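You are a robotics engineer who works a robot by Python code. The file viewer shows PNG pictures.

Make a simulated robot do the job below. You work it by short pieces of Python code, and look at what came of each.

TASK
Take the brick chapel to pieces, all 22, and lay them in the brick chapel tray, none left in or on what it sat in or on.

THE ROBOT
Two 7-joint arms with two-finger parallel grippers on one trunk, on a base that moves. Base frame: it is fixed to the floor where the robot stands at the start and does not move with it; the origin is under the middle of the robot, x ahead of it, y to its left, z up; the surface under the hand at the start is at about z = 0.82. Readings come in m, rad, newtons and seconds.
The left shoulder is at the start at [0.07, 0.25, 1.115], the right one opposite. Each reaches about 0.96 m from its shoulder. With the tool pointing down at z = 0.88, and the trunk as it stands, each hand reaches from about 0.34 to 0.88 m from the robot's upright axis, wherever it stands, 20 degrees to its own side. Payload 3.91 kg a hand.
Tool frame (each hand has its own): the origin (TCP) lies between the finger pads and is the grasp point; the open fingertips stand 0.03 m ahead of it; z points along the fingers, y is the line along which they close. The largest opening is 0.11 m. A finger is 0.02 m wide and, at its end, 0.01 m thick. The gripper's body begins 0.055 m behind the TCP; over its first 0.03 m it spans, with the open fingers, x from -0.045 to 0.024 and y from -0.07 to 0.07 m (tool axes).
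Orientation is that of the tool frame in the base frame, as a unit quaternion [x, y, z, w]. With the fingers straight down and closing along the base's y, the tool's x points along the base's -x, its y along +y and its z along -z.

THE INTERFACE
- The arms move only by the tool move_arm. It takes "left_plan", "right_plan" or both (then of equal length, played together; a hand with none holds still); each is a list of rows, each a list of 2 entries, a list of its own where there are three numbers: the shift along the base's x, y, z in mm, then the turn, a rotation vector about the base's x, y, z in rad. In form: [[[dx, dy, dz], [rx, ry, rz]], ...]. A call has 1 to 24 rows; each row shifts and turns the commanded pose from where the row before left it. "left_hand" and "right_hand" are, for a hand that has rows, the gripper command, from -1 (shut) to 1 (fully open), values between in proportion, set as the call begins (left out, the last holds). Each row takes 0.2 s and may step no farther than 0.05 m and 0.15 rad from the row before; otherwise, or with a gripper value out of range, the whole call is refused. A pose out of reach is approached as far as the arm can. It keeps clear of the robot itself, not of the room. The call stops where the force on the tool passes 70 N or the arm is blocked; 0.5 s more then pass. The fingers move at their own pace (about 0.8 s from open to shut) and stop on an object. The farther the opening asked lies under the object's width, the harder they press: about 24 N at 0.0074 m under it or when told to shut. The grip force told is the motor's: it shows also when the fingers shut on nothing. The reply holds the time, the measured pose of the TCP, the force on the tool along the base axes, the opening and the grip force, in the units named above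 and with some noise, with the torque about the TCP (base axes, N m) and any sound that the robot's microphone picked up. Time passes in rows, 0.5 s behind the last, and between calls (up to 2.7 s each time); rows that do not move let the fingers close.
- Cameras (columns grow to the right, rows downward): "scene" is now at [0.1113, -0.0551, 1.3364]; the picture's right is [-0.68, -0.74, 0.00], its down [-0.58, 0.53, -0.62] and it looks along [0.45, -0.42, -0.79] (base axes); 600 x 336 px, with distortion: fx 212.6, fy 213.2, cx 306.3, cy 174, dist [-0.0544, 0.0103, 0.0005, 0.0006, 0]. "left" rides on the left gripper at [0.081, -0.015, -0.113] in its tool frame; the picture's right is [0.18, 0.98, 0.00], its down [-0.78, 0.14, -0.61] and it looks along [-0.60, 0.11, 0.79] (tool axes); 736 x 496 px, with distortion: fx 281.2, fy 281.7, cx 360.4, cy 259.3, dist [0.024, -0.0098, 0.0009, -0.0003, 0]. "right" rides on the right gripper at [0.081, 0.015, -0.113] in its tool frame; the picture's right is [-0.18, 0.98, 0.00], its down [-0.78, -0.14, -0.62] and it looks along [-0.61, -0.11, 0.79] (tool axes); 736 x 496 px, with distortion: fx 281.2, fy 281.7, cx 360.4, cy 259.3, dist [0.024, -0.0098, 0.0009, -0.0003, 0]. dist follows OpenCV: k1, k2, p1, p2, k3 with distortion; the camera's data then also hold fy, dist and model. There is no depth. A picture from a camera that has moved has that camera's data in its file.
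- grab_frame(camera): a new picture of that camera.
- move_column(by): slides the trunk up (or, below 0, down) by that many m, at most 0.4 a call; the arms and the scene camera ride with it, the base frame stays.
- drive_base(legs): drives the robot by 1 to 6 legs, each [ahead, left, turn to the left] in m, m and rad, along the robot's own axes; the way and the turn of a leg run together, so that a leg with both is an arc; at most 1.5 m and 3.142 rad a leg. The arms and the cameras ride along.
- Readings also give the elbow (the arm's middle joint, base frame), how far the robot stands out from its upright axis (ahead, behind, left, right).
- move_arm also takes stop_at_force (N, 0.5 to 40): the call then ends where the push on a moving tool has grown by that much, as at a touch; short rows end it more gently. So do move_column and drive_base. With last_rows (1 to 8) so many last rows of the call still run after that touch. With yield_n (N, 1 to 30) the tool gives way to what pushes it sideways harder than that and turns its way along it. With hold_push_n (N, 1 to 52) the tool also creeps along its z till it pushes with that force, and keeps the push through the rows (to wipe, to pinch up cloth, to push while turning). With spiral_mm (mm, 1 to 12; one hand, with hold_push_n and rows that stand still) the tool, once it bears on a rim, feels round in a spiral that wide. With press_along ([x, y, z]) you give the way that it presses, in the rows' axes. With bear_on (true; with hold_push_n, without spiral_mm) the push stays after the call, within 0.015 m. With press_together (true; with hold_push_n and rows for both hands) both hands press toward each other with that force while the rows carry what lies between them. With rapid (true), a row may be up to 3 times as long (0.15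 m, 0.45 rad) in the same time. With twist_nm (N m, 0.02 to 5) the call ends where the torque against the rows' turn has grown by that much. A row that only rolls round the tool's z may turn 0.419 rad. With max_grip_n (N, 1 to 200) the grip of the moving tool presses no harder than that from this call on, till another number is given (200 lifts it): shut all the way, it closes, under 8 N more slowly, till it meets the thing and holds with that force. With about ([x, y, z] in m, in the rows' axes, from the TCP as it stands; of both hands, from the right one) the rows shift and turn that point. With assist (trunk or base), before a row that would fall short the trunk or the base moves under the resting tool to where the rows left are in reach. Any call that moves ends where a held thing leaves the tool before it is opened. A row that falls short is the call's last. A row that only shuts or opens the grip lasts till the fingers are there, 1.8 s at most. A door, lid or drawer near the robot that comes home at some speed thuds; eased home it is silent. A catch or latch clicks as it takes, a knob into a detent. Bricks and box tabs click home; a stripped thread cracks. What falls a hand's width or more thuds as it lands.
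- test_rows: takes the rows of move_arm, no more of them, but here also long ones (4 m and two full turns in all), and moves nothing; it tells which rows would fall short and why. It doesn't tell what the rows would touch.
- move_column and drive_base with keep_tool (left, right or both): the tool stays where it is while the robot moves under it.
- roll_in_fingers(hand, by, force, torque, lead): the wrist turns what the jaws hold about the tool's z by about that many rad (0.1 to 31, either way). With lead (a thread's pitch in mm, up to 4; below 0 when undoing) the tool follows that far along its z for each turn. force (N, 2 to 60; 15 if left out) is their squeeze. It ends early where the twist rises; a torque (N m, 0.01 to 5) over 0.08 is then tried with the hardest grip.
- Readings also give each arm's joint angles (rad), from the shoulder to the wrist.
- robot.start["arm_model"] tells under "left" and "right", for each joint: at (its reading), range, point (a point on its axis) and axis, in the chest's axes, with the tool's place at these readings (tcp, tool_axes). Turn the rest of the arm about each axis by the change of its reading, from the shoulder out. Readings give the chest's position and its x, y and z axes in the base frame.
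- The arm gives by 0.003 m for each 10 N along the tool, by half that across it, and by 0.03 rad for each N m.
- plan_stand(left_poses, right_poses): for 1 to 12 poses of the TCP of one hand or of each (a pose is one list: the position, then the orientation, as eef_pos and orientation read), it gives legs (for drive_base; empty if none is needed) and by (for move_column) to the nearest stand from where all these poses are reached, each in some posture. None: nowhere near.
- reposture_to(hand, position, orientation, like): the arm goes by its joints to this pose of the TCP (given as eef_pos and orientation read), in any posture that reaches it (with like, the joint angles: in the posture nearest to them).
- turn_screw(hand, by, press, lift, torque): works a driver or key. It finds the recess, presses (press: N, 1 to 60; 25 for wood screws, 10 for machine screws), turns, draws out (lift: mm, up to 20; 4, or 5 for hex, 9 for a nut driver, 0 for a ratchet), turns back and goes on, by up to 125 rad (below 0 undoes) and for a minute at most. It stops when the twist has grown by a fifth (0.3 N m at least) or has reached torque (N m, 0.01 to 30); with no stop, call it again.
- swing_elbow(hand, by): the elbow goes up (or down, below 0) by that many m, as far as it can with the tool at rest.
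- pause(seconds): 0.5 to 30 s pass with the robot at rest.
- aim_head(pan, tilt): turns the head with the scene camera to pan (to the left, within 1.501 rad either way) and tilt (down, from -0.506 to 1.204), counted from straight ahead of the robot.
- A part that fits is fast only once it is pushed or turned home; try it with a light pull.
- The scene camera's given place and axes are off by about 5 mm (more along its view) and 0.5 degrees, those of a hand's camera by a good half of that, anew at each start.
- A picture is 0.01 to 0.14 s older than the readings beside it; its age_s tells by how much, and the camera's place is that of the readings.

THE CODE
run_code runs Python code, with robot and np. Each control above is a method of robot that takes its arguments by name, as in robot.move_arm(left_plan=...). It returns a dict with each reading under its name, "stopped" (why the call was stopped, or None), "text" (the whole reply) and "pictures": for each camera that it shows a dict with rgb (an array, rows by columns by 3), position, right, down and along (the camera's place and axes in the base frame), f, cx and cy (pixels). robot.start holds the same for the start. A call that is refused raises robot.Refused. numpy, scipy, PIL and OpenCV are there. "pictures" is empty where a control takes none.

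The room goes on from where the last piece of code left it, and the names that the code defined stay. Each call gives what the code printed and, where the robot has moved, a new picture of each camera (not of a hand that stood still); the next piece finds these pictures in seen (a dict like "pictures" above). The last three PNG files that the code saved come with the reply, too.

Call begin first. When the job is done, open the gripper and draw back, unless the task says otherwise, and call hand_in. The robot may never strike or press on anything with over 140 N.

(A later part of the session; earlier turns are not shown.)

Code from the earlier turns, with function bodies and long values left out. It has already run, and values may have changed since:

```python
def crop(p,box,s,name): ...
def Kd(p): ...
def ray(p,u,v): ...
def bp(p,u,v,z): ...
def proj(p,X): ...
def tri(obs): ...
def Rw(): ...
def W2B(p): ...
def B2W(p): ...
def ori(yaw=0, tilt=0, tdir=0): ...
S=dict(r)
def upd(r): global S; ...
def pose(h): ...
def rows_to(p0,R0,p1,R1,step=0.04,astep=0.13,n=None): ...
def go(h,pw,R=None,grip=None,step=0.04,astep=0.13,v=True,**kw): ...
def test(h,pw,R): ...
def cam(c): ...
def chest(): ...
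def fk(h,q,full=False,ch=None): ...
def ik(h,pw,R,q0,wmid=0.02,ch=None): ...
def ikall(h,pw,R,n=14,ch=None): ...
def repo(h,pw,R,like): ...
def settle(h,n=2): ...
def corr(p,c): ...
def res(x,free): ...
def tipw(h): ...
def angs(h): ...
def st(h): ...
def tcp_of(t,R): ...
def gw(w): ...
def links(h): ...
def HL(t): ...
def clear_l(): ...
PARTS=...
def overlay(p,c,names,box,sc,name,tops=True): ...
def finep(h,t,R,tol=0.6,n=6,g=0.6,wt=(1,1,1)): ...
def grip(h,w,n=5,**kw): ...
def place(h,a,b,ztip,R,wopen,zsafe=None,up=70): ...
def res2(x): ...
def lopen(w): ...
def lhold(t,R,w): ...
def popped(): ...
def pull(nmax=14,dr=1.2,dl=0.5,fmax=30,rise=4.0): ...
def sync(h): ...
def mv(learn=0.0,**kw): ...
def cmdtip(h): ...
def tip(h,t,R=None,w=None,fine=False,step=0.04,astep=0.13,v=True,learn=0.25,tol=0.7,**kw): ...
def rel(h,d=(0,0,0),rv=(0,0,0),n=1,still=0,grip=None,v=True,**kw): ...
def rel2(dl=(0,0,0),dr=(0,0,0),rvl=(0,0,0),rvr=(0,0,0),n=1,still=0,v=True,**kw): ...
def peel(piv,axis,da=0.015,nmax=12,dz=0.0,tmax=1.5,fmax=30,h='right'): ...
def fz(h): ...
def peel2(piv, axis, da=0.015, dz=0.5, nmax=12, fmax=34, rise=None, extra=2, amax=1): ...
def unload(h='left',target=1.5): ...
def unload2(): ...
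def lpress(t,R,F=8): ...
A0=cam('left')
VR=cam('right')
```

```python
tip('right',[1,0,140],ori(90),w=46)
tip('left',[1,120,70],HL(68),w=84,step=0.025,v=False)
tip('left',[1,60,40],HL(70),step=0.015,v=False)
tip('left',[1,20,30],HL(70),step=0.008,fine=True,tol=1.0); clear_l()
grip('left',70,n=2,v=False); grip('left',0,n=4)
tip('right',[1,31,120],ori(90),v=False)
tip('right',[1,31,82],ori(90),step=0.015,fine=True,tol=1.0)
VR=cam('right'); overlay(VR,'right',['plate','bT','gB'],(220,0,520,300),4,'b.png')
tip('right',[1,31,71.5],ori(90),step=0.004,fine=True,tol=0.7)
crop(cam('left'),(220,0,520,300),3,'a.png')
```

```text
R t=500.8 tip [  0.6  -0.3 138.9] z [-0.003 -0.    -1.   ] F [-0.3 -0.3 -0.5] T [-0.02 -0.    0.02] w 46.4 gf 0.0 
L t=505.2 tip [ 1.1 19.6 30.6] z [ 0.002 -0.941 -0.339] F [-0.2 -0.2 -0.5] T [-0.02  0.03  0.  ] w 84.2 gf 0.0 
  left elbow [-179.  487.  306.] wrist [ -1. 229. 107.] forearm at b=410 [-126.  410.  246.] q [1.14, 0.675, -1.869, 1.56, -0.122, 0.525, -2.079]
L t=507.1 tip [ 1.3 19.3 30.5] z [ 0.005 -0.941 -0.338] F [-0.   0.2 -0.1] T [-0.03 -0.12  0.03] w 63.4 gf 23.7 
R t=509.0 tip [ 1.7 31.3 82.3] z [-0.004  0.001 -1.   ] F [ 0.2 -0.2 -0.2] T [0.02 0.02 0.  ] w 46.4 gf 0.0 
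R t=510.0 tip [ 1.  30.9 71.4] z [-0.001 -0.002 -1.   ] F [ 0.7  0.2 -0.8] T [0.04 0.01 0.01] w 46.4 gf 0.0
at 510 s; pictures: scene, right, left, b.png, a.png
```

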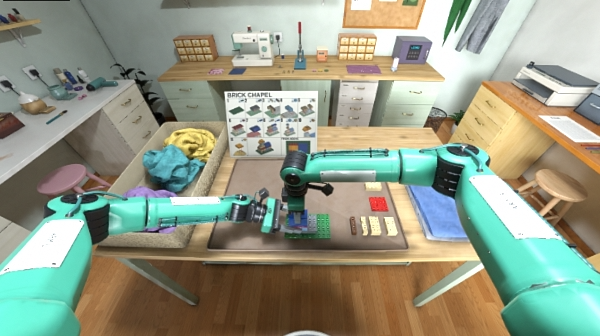

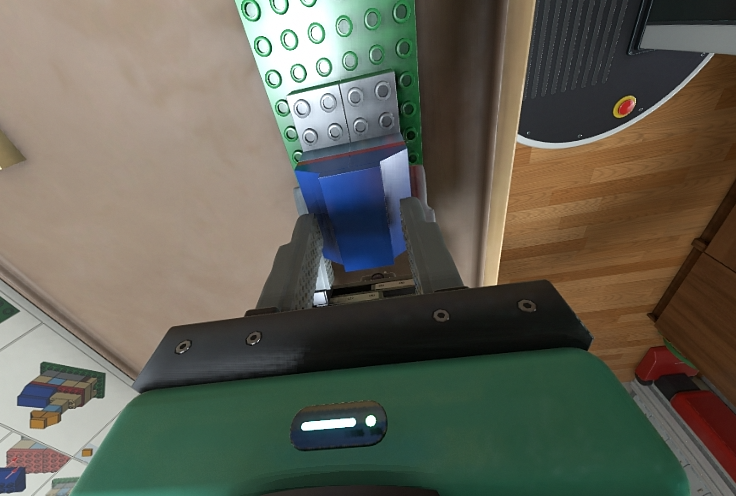

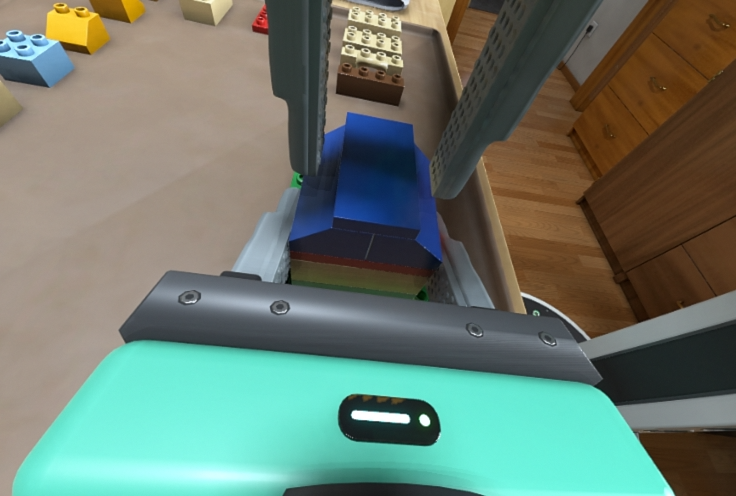

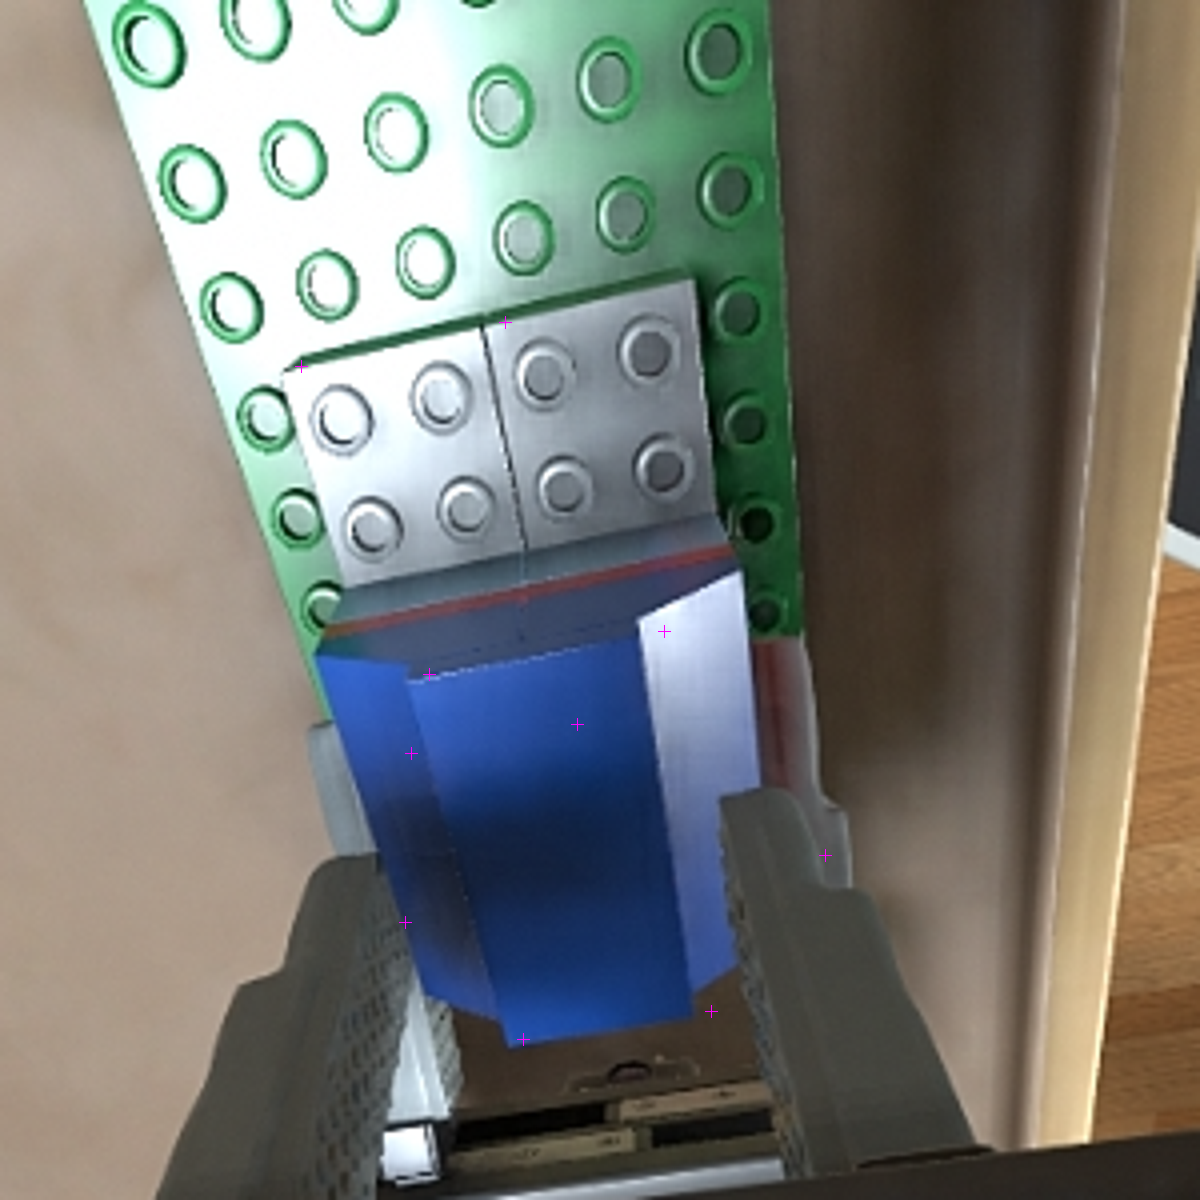

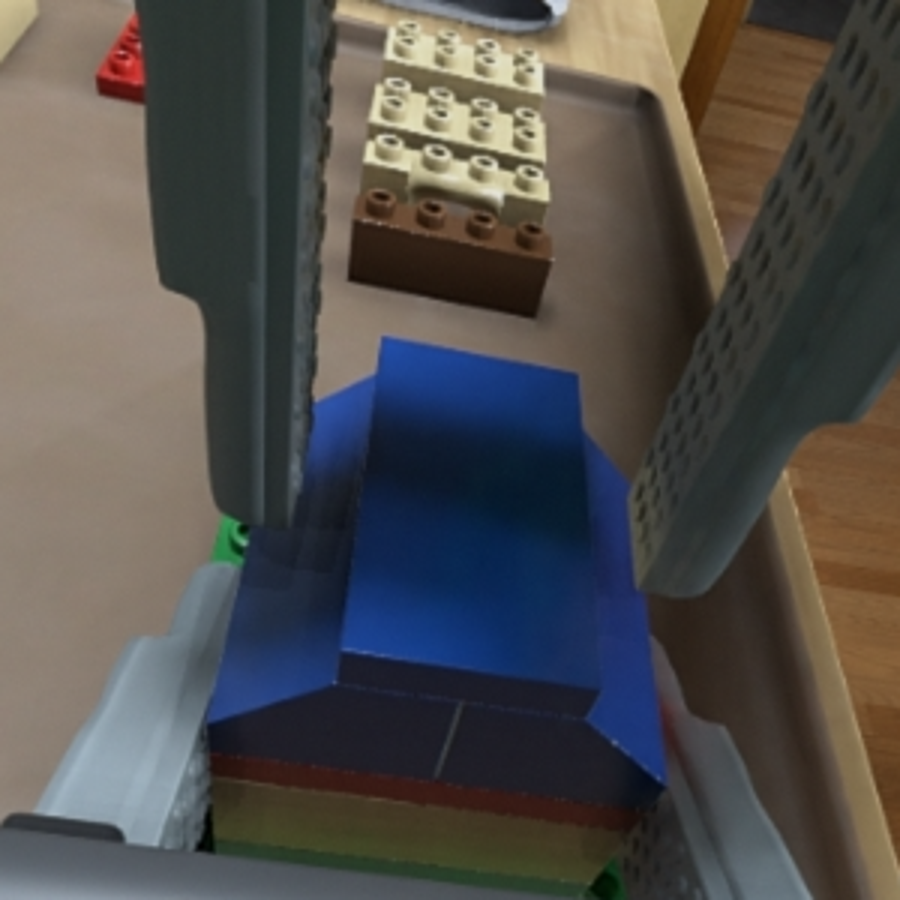

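```python
grip('right',0,n=4)
rel('left',(0,0,-2),still=1)
tot=peel2([17,31,70.4],(0,1,0),da=0.02,dz=0.7,nmax=12,fmax=25,extra=4,rise=6)
crop(cam('left'),(220,0,520,300),3,'a.png')
```

```text
R t=511.2 tip [ 0.7 30.5 71.4] z [-0.006 -0.001 -1.   ] F [-0.9  0.6 -0.4] T [-0.02 -0.    0.05] w 31.0 gf 24.2 
L t=511.7 tip [ 0.7 20.7 30.9] z [ 0.003 -0.942 -0.336] F [-1.1 -0.3  5.2] T [ 0.06 -0.14  0.09] w 63.4 gf 24.2 
R t=512.2 tip [ 0.9 30.5 71.6] z [-0.015 -0.003 -1.   ] F [ 0.2 -2.  -1.2] T [-0.02 -0.25 -0.02] w 31.0 gf 24.0 
      left tip [ 0.8 20.8 31.1] Fz 5.3
R t=512.8 tip [ 0.7 30.5 72. ] z [-0.034 -0.004 -0.999] F [-0.   0.1 -4.4] T [ 0.1  -0.2   0.01] w 31.0 gf 24.2 ['heard: pop']
      left tip [ 0.9 20.7 31.1] Fz 9.0
R t=513.2 tip [ 2.1 30.3 72.4] z [-0.059 -0.004 -0.998] F [ 0.6  0.6 -6.6] T [-0.13 -0.15 -0.02] w 31.0 gf 23.9 
      left tip [ 0.9 20.5 31.1] Fz 8.2
R t=514.2 tip [ 1.4 31.2 72.9] z [-0.079 -0.006 -0.997] F [ 1.1 -0.6 -9.4] T [-0.   -0.11 -0.05] w 31.0 gf 23.9 ['heard: pop']
      left tip [ 0.8 20.1 30.8] Fz 10.6
R t=514.6 tip [ 1.1 32.5 72.8] z [-0.09  -0.004 -0.996] F [  1.   -0.8 -11.9] T [ 0.07 -0.19 -0.08] w 31.0 gf 24.2 
      left tip [ 1.1 20.  30.7] Fz 12.2
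R t=516.0 tip [ 0.3 31.6 76.9] z [-0.121  0.002 -0.993] F [-0.4  0.9 -0.2] T [ 0.01  0.   -0.03] w 31.0 gf 23.5 
      left tip [ 1.1 19.8 30.6] Fz 17.3
R t=516.5 tip [ 1.1 31.3 76.5] z [-0.139  0.002 -0.99 ] F [-0.2 -0.4  0.6] T [ 0.01  0.   -0.02] w 31.0 gf 23.7 
      left tip [ 1.1 19.8 30.6] Fz 12.2
R t=517.2 tip [ 0.9 31.5 80.1] z [-0.156  0.003 -0.988] F [-0.2  0.5 -0.2] T [ 0.02  0.02 -0.03] w 31.0 gf 24.0 
      left tip [ 1.2 19.8 30.6] Fz 9.1
at 517 s; pictures: scene, right, a.png
```

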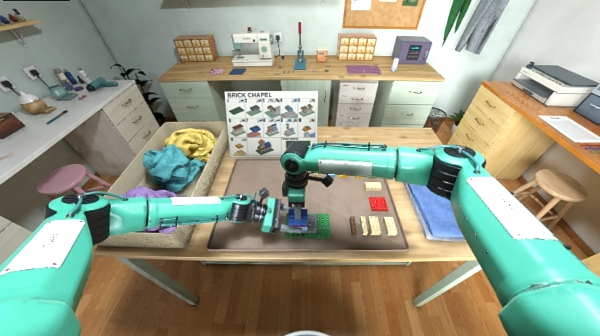

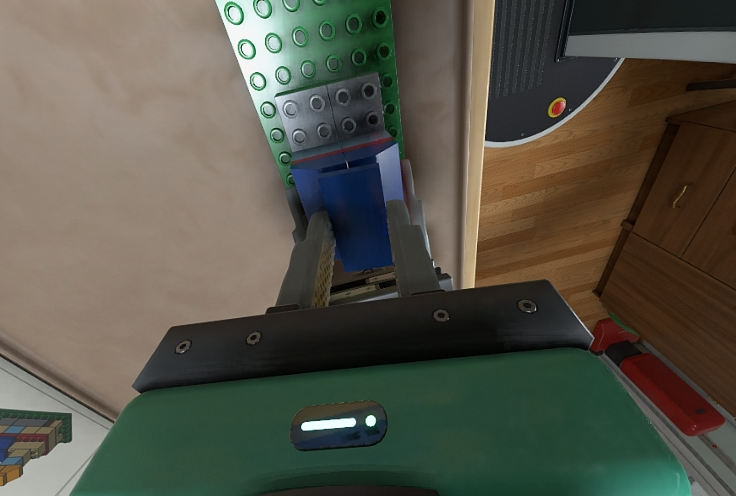

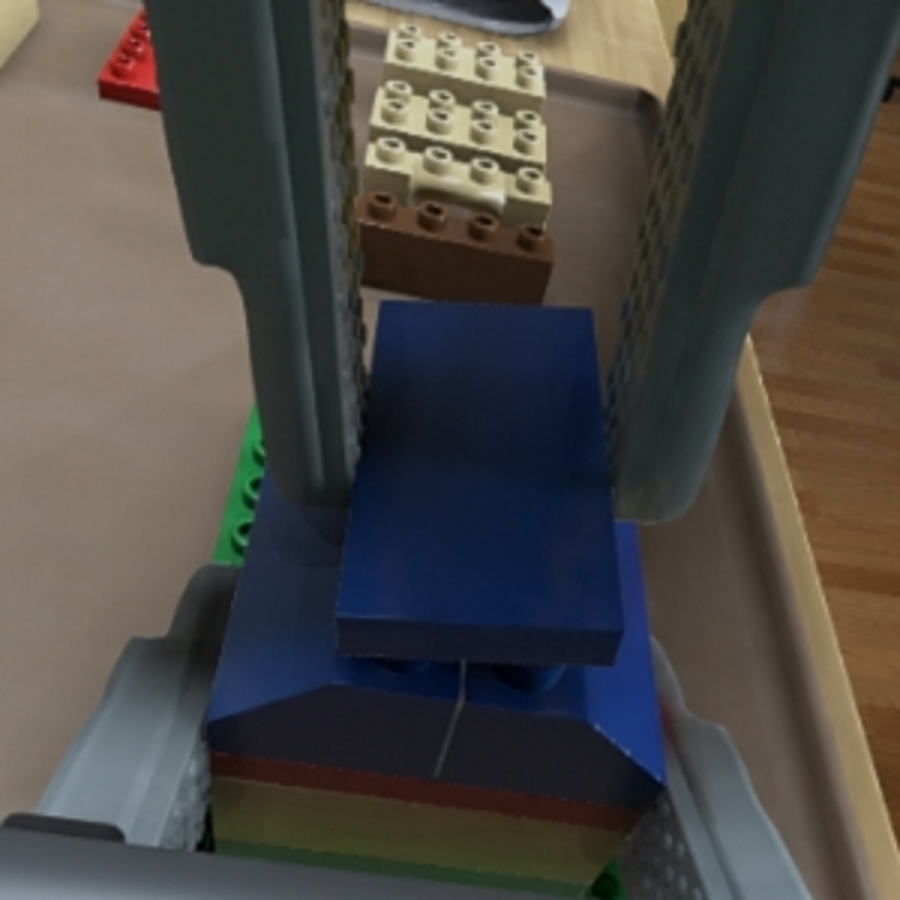

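```python
rel('right',(0,0,12),n=3)
unload('left',1)
tip('right',[1,28,115],ori(90),step=0.012,astep=0.05)
place('right',185,-185,1.0,ori(90),48,zsafe=115,up=120)
lopen(78); sync('left')
tip('left',[1,38,27],HL(70),step=0.006,fine=True,tol=1.0)
grip('left',70,n=2,v=False); grip('left',0,n=4)
tip('right',[0,-60,125],ori(0),w=78)
tip('right',[-11,31,110],ori(0),step=0.02)
tip('right',[-11,31,82],ori(0),step=0.015,fine=True,tol=1.0)
VR=cam('right'); overlay(VR,'right',['plate','rR','gB'],(220,40,520,320),4,'b.png')
crop(cam('scene'),(220,150,360,260),8,'a.png')
```

```text
R t=518.1 tip [ 1.  30.8 92.6] z [-0.156  0.003 -0.988] F [-0.3  0.5  0.3] T [-0.    0.02  0.01] w 31.0 gf 24.3 
L t=518.6 tip [ 1.2 19.8 30.5] z [ 0.001 -0.942 -0.336] F [0.2 0.4 2.5] T [-0.48 -0.08  0.1 ] w 63.4 gf 23.9 
R t=519.8 tip [  0.4  29.1 114. ] z [ 0.  0. -1.] F [-0.9 -1.   0.6] T [ 0.01 -0.01  0.05] w 31.0 gf 23.4 
R t=524.8 tip [ 184.5 -185.7    8.6] z [ 0.001  0.002 -1.   ] F [ 0.2 -0.2 -0.4] T [0.01 0.01 0.  ] w 31.0 gf 23.9 
R t=526.5 tip [ 184.2 -186.1    0.4] z [-0.003 -0.    -1.   ] F [-1.6 -0.2  0.6] T [-0.01  0.04  0.  ] w 31.0 gf 24.2 ["stopped in row 6 (right hand): the force on the tool changed by as much as was asked; the commanded pose now lies on the row's line, as far along as the tool got"]
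R t=527.4 tip [ 184.4 -185.8    0.4] z [-0.003 -0.    -1.   ] F [-0.6  0.2 -0.9] T [-0.02 -0.    0.01] w 47.9 gf 0.0 
R t=529.4 tip [ 183.3 -184.3  121.3] z [ 0.003  0.    -1.   ] F [ 0.  -0.1  1.7] T [0.03 0.02 0.01] w 47.9 gf 0.1 
L t=531.6 tip [ 1.6 37.8 26.8] z [-0.007 -0.939 -0.345] F [-0.2 -0.2  0.5] T [ 0.01 -0.03  0.04] w 78.5 gf 0.1 
L t=533.6 tip [ 1.5 38.2 26.8] z [-0.004 -0.939 -0.344] F [0.8 0.3 0.2] T [-0.02 -0.09 -0.07] w 63.5 gf 24.6 
R t=536.8 tip [  1.7 -58.7 126.1] z [ 0.002  0.    -1.   ] F [-0.7  0.4 -0.5] T [ 0.    0.   -0.01] w 78.0 gf 0.0 
R t=538.3 tip [-11.7  31.4 110.3] z [-0.002 -0.002 -1.   ] F [ 0.  -0.6 -0.2] T [ 0.03  0.06 -0.01] w 78.0 gf 0.1 
R t=541.8 tip [-11.2  31.   81.6] z [ 0.002 -0.002 -1.   ] F [ 0.2 -0.2 -0.3] T [-0.01 -0.    0.04] w 78.0 gf 0.0
at 542 s; pictures: scene, right, left, b.png, a.png
```

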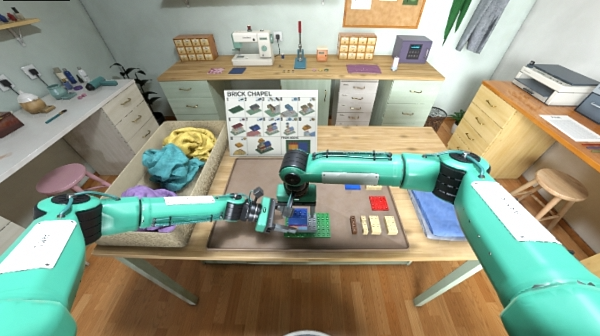

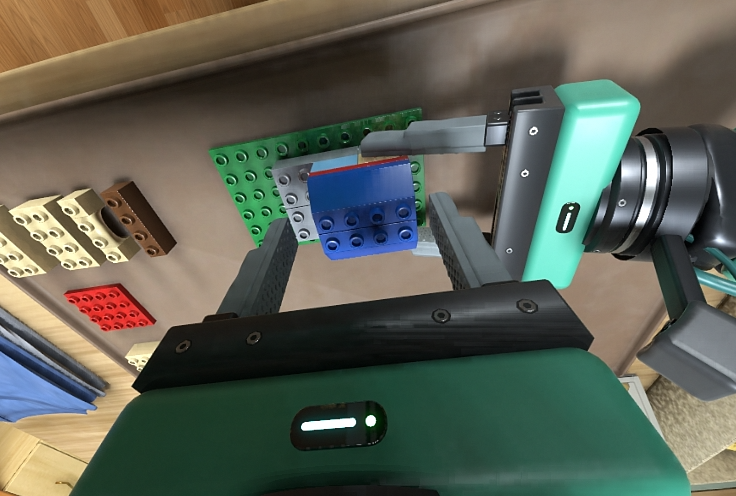

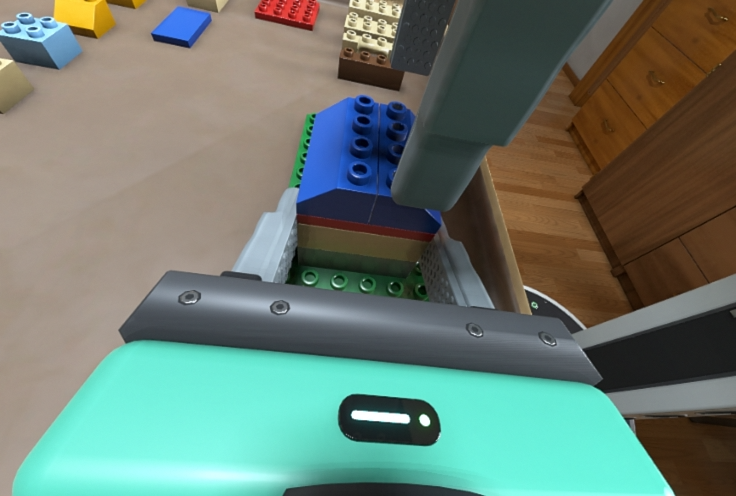

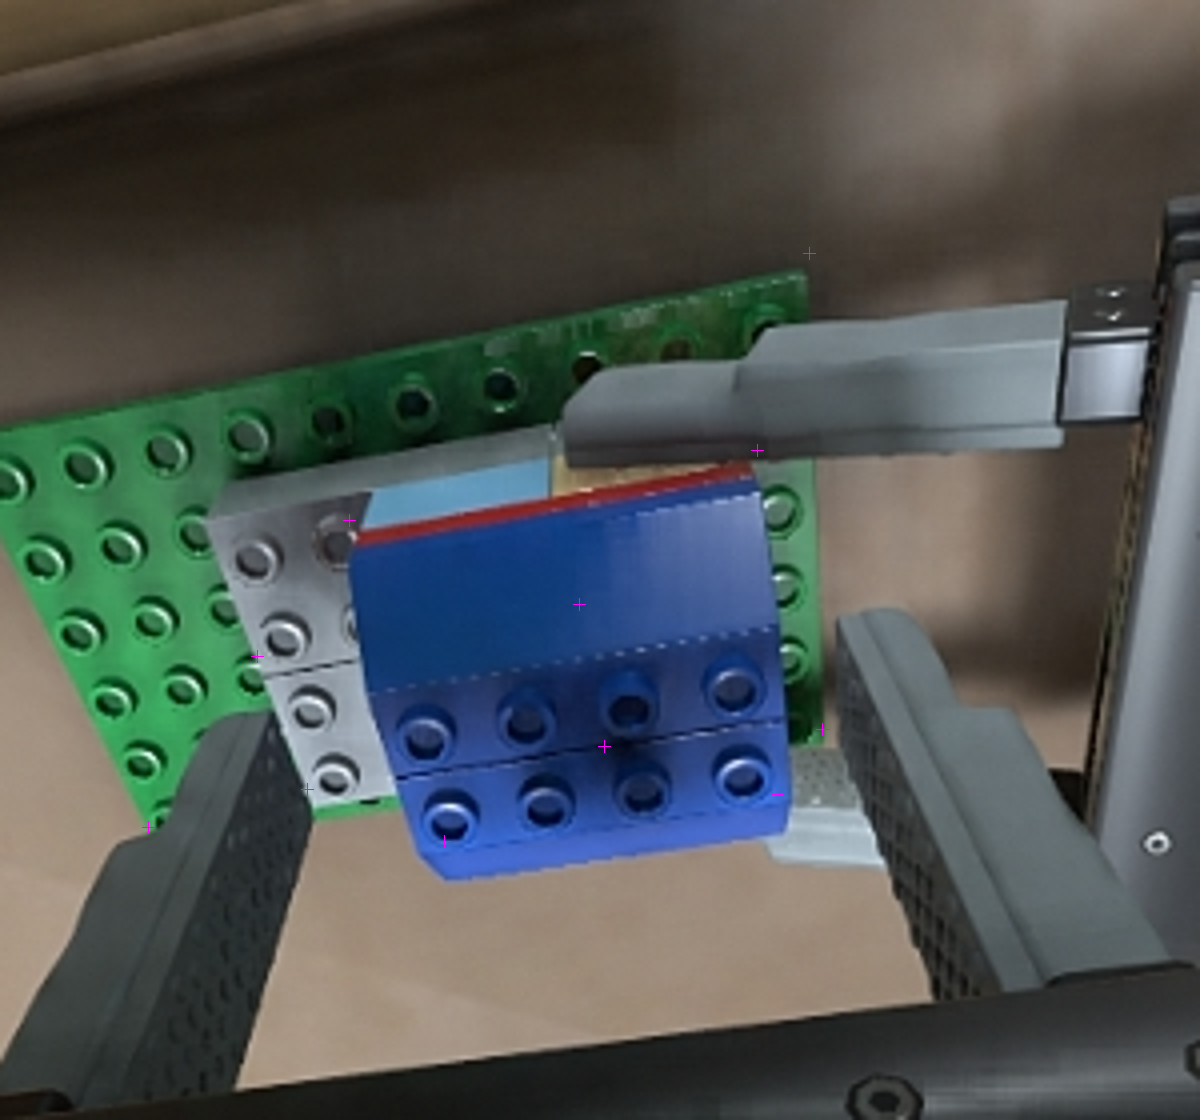

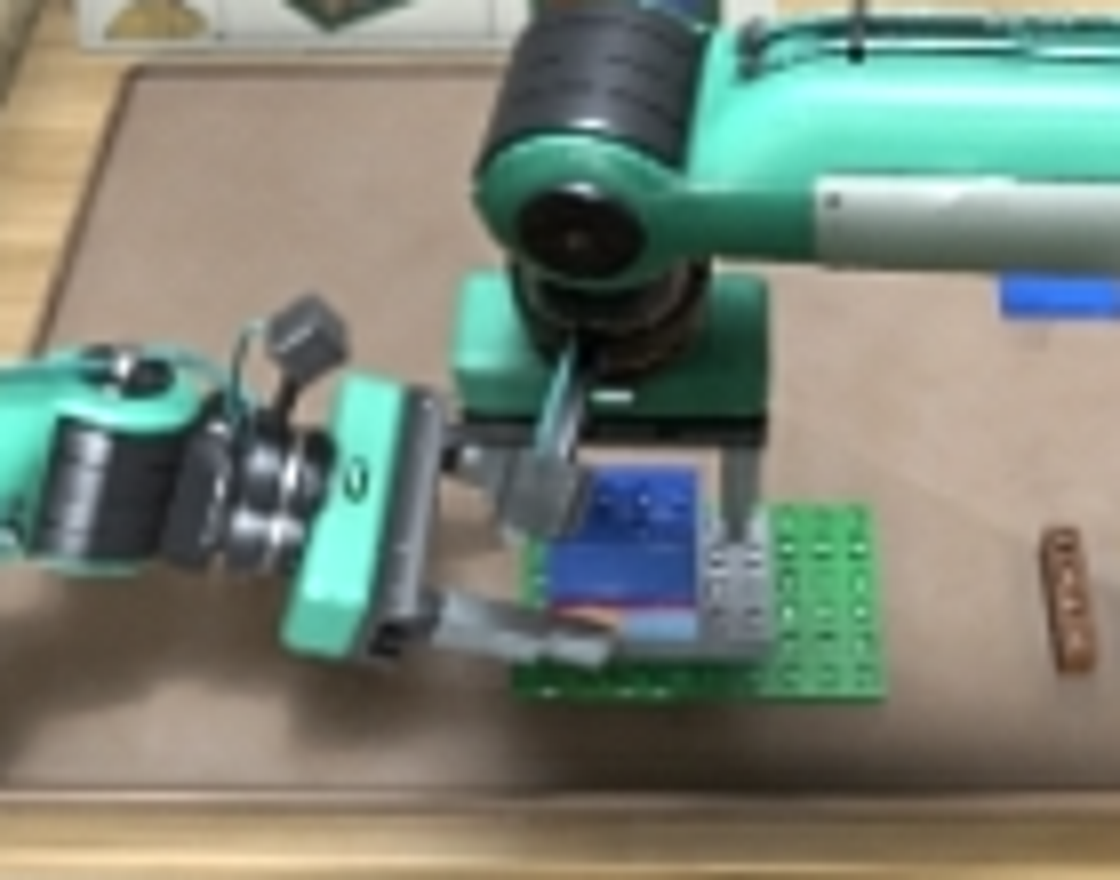

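```python
tip('right',[-11.5,31.5,55],ori(0),step=0.006,fine=True,tol=0.9)
grip('right',0,n=4)
rel('left',(0,0,-2),still=1)
tot=peel2([-12,0,51.2],(1,0,0),da=0.02,dz=0.35,nmax=12,fmax=25,extra=6,rise=8)
crop(cam('left'),(220,0,520,300),3,'a.png')
```

```text
R t=545.4 tip [-12.1  31.5  54.8] z [ 0.004  0.    -1.   ] F [ 0.1  0.2 -0.2] T [0.02 0.02 0.04] w 78.0 gf 0.1 
R t=546.6 tip [-12.2  31.9  54.8] z [ 0.  0. -1.] F [0.  2.7 0.2] T [ 0.01 -0.06 -0.08] w 62.8 gf 23.5 
L t=547.1 tip [ 1.1 37.6 26.8] z [-0.005 -0.939 -0.345] F [-0.5 -3.2  5.6] T [ 0.05 -0.26  0.19] w 63.5 gf 24.1 
R t=547.6 tip [-12.2  31.9  54.8] z [ 0.001  0.006 -1.   ] F [2.4 3.1 0.1] T [-0.38 -0.04 -0.06] w 62.8 gf 23.5 
      left tip [ 1.1 37.6 26.8] Fz 7.9
R t=548.1 tip [-12.8  32.9  57.2] z [-0.003  0.026 -1.   ] F [ 1.   3.  -1.2] T [-0.4  -0.03  0.02] w 62.8 gf 23.8 ['heard: pop']
      left tip [ 1.1 37.6 26.8] Fz 8.8
R t=548.6 tip [-11.5  31.1  56.1] z [-0.     0.054 -0.999] F [ 3.1  6.2 -1.1] T [-0.17 -0.01 -0.02] w 62.8 gf 23.9 
      left tip [ 1.1 37.6 26.8] Fz 8.3
R t=549.1 tip [-11.3  33.6  56.1] z [ 0.001  0.079 -0.997] F [ 1.4  2.5 -4.2] T [ 0.01 -0.01 -0.01] w 62.8 gf 24.1 
      left tip [ 1.1 37.5 26.8] Fz 7.2
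R t=549.6 tip [-12.5  32.1  57.2] z [-0.002  0.102 -0.995] F [ 1.9  4.7 -5.4] T [0.14 0.01 0.02] w 62.8 gf 24.7 
      left tip [ 1.1 37.5 26.8] Fz 10.6
R t=550.2 tip [-10.8  31.5  58.8] z [ 0.002  0.125 -0.992] F [ 1.9  3.1 -5. ] T [ 0.2  -0.05 -0.04] w 62.8 gf 23.9 
      left tip [ 1.1 37.5 26.8] Fz 13.4
R t=551.2 tip [-12.5  30.1  61.1] z [ 0.003  0.137 -0.991] F [ 1.  -1.2  2.9] T [-0.1  -0.03  0.02] w 62.8 gf 23.9 
      left tip [ 1.1 37.5 26.8] Fz 13.9
R t=552.4 tip [-12.2  30.7  61.6] z [-0.002  0.162 -0.987] F [ 0.6 -0.5  0.9] T [-0.01 -0.   -0.03] w 62.8 gf 24.2 
      left tip [ 1.2 37.5 26.9] Fz 7.9
R t=553.0 tip [-12.2  29.2  63.1] z [-0.004  0.178 -0.984] F [1.4 0.  1.4] T [-0.04 -0.01 -0.03] w 62.8 gf 23.6 
      left tip [ 1.2 37.6 26.9] Fz 7.5
at 553 s; pictures: scene, right, a.png
```

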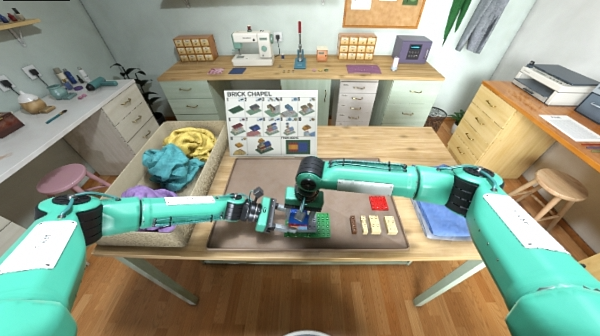

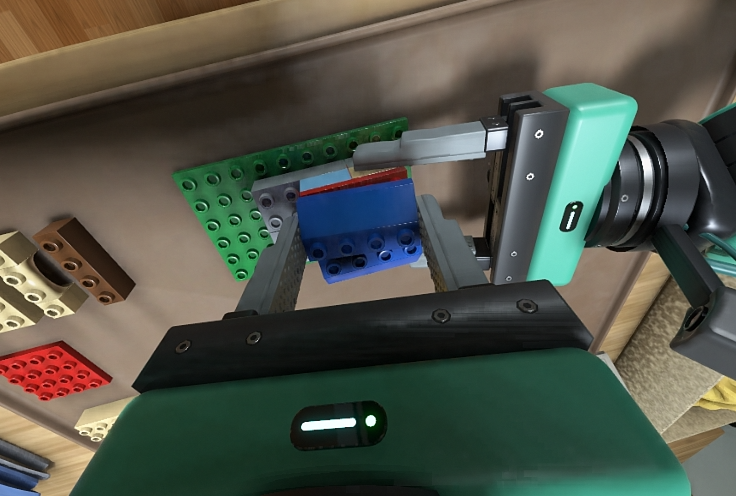

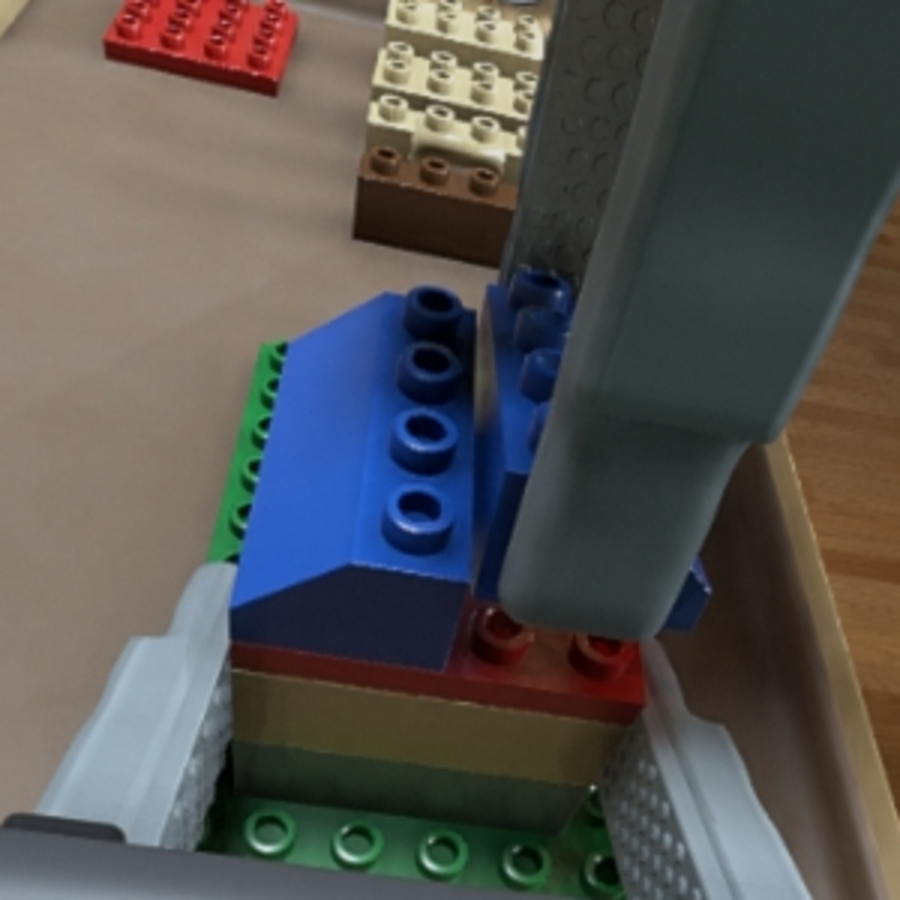

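```python
rel('right',(-2,-2,20),n=4)
unload('left',2)
tip('right',[-14,15,110],ori(0),step=0.012,astep=0.05)
place('right',190,-90,4,ori(0),76,zsafe=110,up=120)
tip('right',[16,0,120],ori(0),w=78)
tip('right',[16,31.5,100],ori(0),step=0.02)
tip('right',[16,31.5,80],ori(0),step=0.015,fine=True,tol=1.2)
tip('right',[16,31.5,55],ori(0),step=0.006,fine=True,tol=0.9)
grip('right',0,n=4)
rel('left',(0,0,-2),still=1)
tot=peel2([16,0,51.2],(1,0,0),da=0.02,dz=0.35,nmax=12,fmax=25,extra=6,rise=7)
crop(cam('left'),(220,0,520,300),3,'a.png')
```

```text
R t=554.4 tip [-13.6  27.9  83.1] z [-0.004  0.178 -0.984] F [-0.7 -0.5 -0.4] T [-0.07  0.02  0.  ] w 62.8 gf 24.0 
L t=555.4 tip [ 1.2 37.7 26.9] z [-0.007 -0.94  -0.34 ] F [-1.4 -1.1  1.7] T [ 0.07  0.06 -0.05] w 63.5 gf 24.1 
R t=556.7 tip [-15.6  16.  108.8] z [-0.002  0.004 -1.   ] F [0.4 0.7 0. ] T [-0.03 -0.05  0.01] w 62.8 gf 23.7 
R t=560.6 tip [189.1 -88.7  10.3] z [-0.002  0.002 -1.   ] F [-0.2 -0.   0.3] T [0.02 0.02 0.02] w 62.8 gf 23.5 
R t=562.3 tip [189.6 -90.3   4.1] z [-0.004  0.002 -1.   ] F [-0.4  0.6 -0.2] T [-0.02 -0.03 -0.01] w 62.8 gf 23.8 ["stopped in row 6 (right hand): the force on the tool changed by as much as was asked; the commanded pose now lies on the row's line, as far along as the tool got"]
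R t=563.3 tip [189.2 -90.2   3.9] z [-0.004  0.002 -1.   ] F [ 0.7 -1.2  0.1] T [-0.    0.02 -0.01] w 75.7 gf 0.0 
R t=565.4 tip [189.  -89.8 118.8] z [ 0.003 -0.01  -1.   ] F [ 0.2 -0.9 -0.3] T [0.03 0.04 0.  ] w 75.7 gf 0.2 
R t=566.9 tip [ 16.1   1.  119.3] z [ 0.004  0.    -1.   ] F [ 0.3 -0.7  0.1] T [-0.    0.01  0.  ] w 77.8 gf 0.1 
R t=567.9 tip [ 15.9  32.2 100.3] z [ 0.002 -0.002 -1.   ] F [ 0.2  0.  -0.8] T [-0.03  0.01  0.02] w 77.8 gf 0.0 
R t=568.8 tip [16.8 31.3 80.4] z [ 0.002  0.    -1.   ] F [-0.   0.1  0.2] T [-0.02 -0.04  0.  ] w 77.8 gf 0.0 
R t=572.4 tip [16.1 32.4 55. ] z [ 0.002  0.    -1.   ] F [ 0.3  0.7 -0.1] T [-0.01 -0.02  0.01] w 77.8 gf 0.2 
R t=573.6 tip [17.  32.1 56.2] z [ 0.002  0.    -1.   ] F [-0.   2.9  0.3] T [ 0.06 -0.06 -0.03] w 63.3 gf 23.9 
L t=574.1 tip [ 1.7 37.9 28.1] z [-0.006 -0.94  -0.342] F [-0.7 -2.2  4.4] T [0.2  0.02 0.03] w 63.5 gf 23.9 
R t=574.6 tip [16.9 31.9 56.1] z [ 0.001  0.006 -1.   ] F [ 1.1  6.2 -2.3] T [-0.32  0.03  0.02] w 63.3 gf 24.2 
      left tip [ 1.8 37.8 28.1] Fz 8.6
R t=575.3 tip [16.8 31.3 54.9] z [ 0.002  0.022 -1.   ] F [-0.4  3.6 -1.9] T [-0.39 -0.11 -0.04] w 63.3 gf 23.9 ['heard: pop']
      left tip [ 1.9 37.8 28.1] Fz 7.6
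R t=575.8 tip [16.7 32.2 57.1] z [ 0.001  0.048 -0.999] F [ 1.4  5.1 -3.9] T [-0.27 -0.03 -0.05] w 63.3 gf 24.2 
      left tip [ 1.9 37.7 28.2] Fz 10.3
R t=576.3 tip [15.9 32.3 57.1] z [ 0.004  0.075 -0.997] F [ 1.8  4.7 -3.1] T [ 0.08 -0.07  0.03] w 63.3 gf 24.1 
      left tip [ 1.9 37.7 28.2] Fz 10.3
R t=576.8 tip [17.2 32.1 57.6] z [ 0.003  0.097 -0.995] F [ 1.3  4.9 -4.1] T [ 0.14 -0.04 -0.06] w 63.3 gf 24.0 
      left tip [ 1.9 37.7 28.2] Fz 10.1
R t=577.4 tip [17.2 31.1 59.3] z [ 0.005  0.123 -0.992] F [ 1.   2.8 -5.2] T [ 0.21 -0.04 -0.01] w 63.3 gf 23.4 
      left tip [ 1.9 37.7 28.1] Fz 13.6
R t=578.0 tip [17.  31.6 60.6] z [ 0.002  0.147 -0.989] F [ 1.5  3.6 -3.6] T [ 0.19 -0.06  0.09] w 63.3 gf 23.9 
      left tip [ 1.9 37.6 28.1] Fz 12.0
R t=578.6 tip [16.5 29.5 63.2] z [ 0.001  0.153 -0.988] F [-0.2 -0.6 -0.5] T [ 0.   -0.01  0.01] w 63.3 gf 23.7 
      left tip [ 2.  37.6 28.1] Fz 14.0
at 579 s; pictures: scene, right, a.png
```

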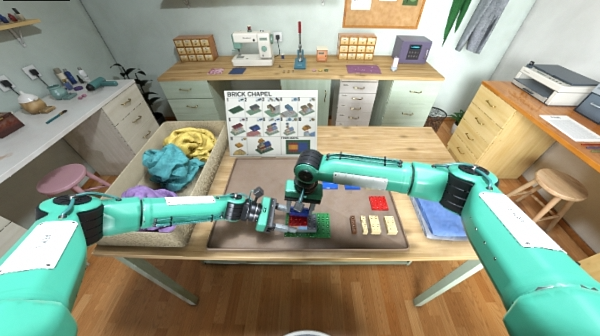

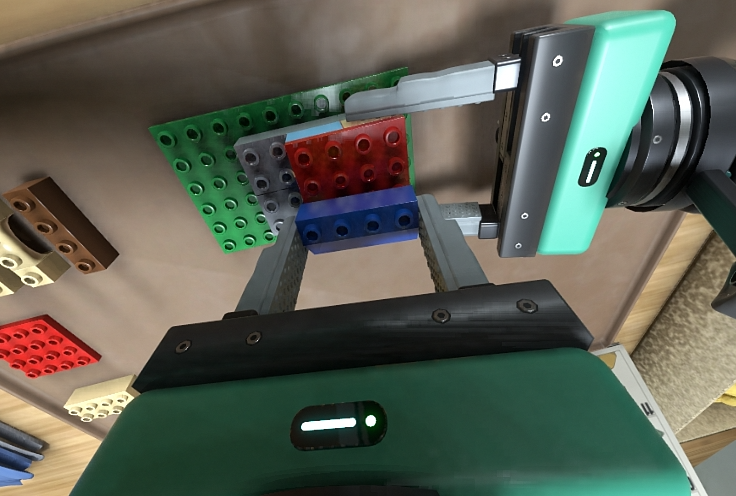

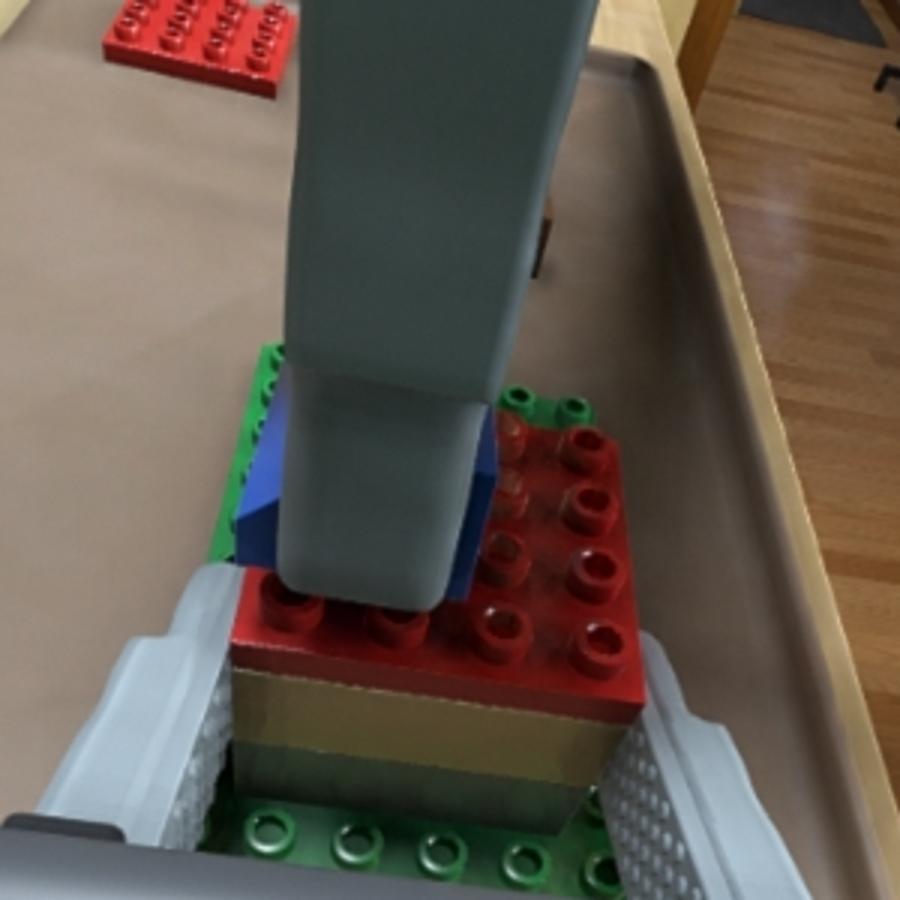

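```python
rel('right',(0,-2,20),n=4)
unload('left',1)
tip('right',[20,10,110],ori(0),step=0.012,astep=0.05)
place('right',185,10,5,ori(0),76,zsafe=110,up=120)
lopen(78); sync('left')
tip('left',[2,7,27],HL(70),step=0.006,fine=True,tol=1.0)
grip('left',70,n=2,v=False); grip('left',0,n=4)
tip('right',[60,-40,125],ori(90),w=78)
tip('right',[1.5,11,90],ori(90),step=0.02)
tip('right',[1.5,11,56],ori(90),step=0.012,fine=True,tol=1.0)
VR=cam('right'); overlay(VR,'right',['plate','rR','gB'],(220,40,520,320),4,'b.png')
tip('right',[1.5,11,46],ori(90),step=0.002,stop_at_force=3)
if not S['stopped']: tip('right',[1.5,11,45.8],ori(90),fine=True,tol=0.7)
crop(cam('left'),(220,0,520,300),3,'a.png')
```

```text
R t=579.6 tip [14.9 28.1 82.3] z [ 0.001  0.153 -0.988] F [-0.7 -0.1 -0.2] T [ 0.01 -0.03  0.01] w 63.3 gf 23.7 
L t=580.6 tip [ 2.  37.7 28.1] z [-0.009 -0.941 -0.339] F [ 0.  -0.9  0.7] T [-0.33  0.01 -0.04] w 63.5 gf 23.7 
R t=581.8 tip [ 21.3   8.6 110.2] z [-0.004 -0.    -1.   ] F [ 0.2 -0.3 -0.5] T [-0.02 -0.02  0.  ] w 63.3 gf 24.3 
R t=585.1 tip [184.1   9.5  12.6] z [-0.004  0.002 -1.   ] F [ 0.8  0.3 -0.5] T [ 0.02 -0.02  0.01] w 63.3 gf 24.0 
R t=586.8 tip [185.6  11.3   4.2] z [-0.004  0.002 -1.   ] F [-0.9 -0.   1. ] T [0.04 0.04 0.01] w 63.3 gf 23.6 ["stopped in row 6 (right hand): the force on the tool changed by as much as was asked; the commanded pose now lies on the row's line, as far along as the tool got"]
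R t=588.4 tip [185.5  10.8   4.5] z [-0.006 -0.001 -1.   ] F [-0.2 -0.4  0.1] T [-0.01 -0.    0.01] w 76.0 gf 0.0 
R t=590.7 tip [184.6   9.  120.5] z [ 0.004 -0.004 -1.   ] F [ 0.9 -0.4 -0.1] T [-0.    0.02 -0.01] w 76.0 gf 0.0 
L t=593.4 tip [ 1.4  6.5 26.8] z [-0.004 -0.94  -0.341] F [0.2 0.  0.2] T [-0.    0.01 -0.01] w 78.6 gf 0.1 
L t=595.3 tip [ 1.6  6.6 26.6] z [-0.001 -0.941 -0.338] F [-0.2 -0.5  0. ] T [ 0.08 -0.05 -0.01] w 63.4 gf 24.2 
R t=598.4 tip [ 59.5 -40.2 124.9] z [ 0.003  0.003 -1.   ] F [-0.2  0.1 -0.1] T [-0.01 -0.01  0.02] w 77.6 gf 0.0 
R t=600.4 tip [ 0.7 10.9 91.8] z [ 0.001  0.002 -1.   ] F [-0.3  0.7 -0.3] T [-0.01  0.01  0.  ] w 77.6 gf 0.0 
R t=602.9 tip [ 1.9 10.3 56.5] z [ 0.  0. -1.] F [-0.2 -0.6  0.3] T [0.04 0.02 0.  ] w 77.6 gf 0.1 
R t=604.4 tip [ 3.1 11.2 45.3] z [ 0.  0. -1.] F [ 0.  -0.1 -0.1] T [ 0.03 -0.02  0.04] w 77.6 gf 0.2 
R t=609.1 tip [ 2.  10.4 44.8] z [-0.001 -0.002 -1.   ] F [ 0.1 -0.3  0.7] T [-0.02  0.01  0.  ] w 77.6 gf 0.0
at 609 s; pictures: scene, right, left, b.png, a.png
```

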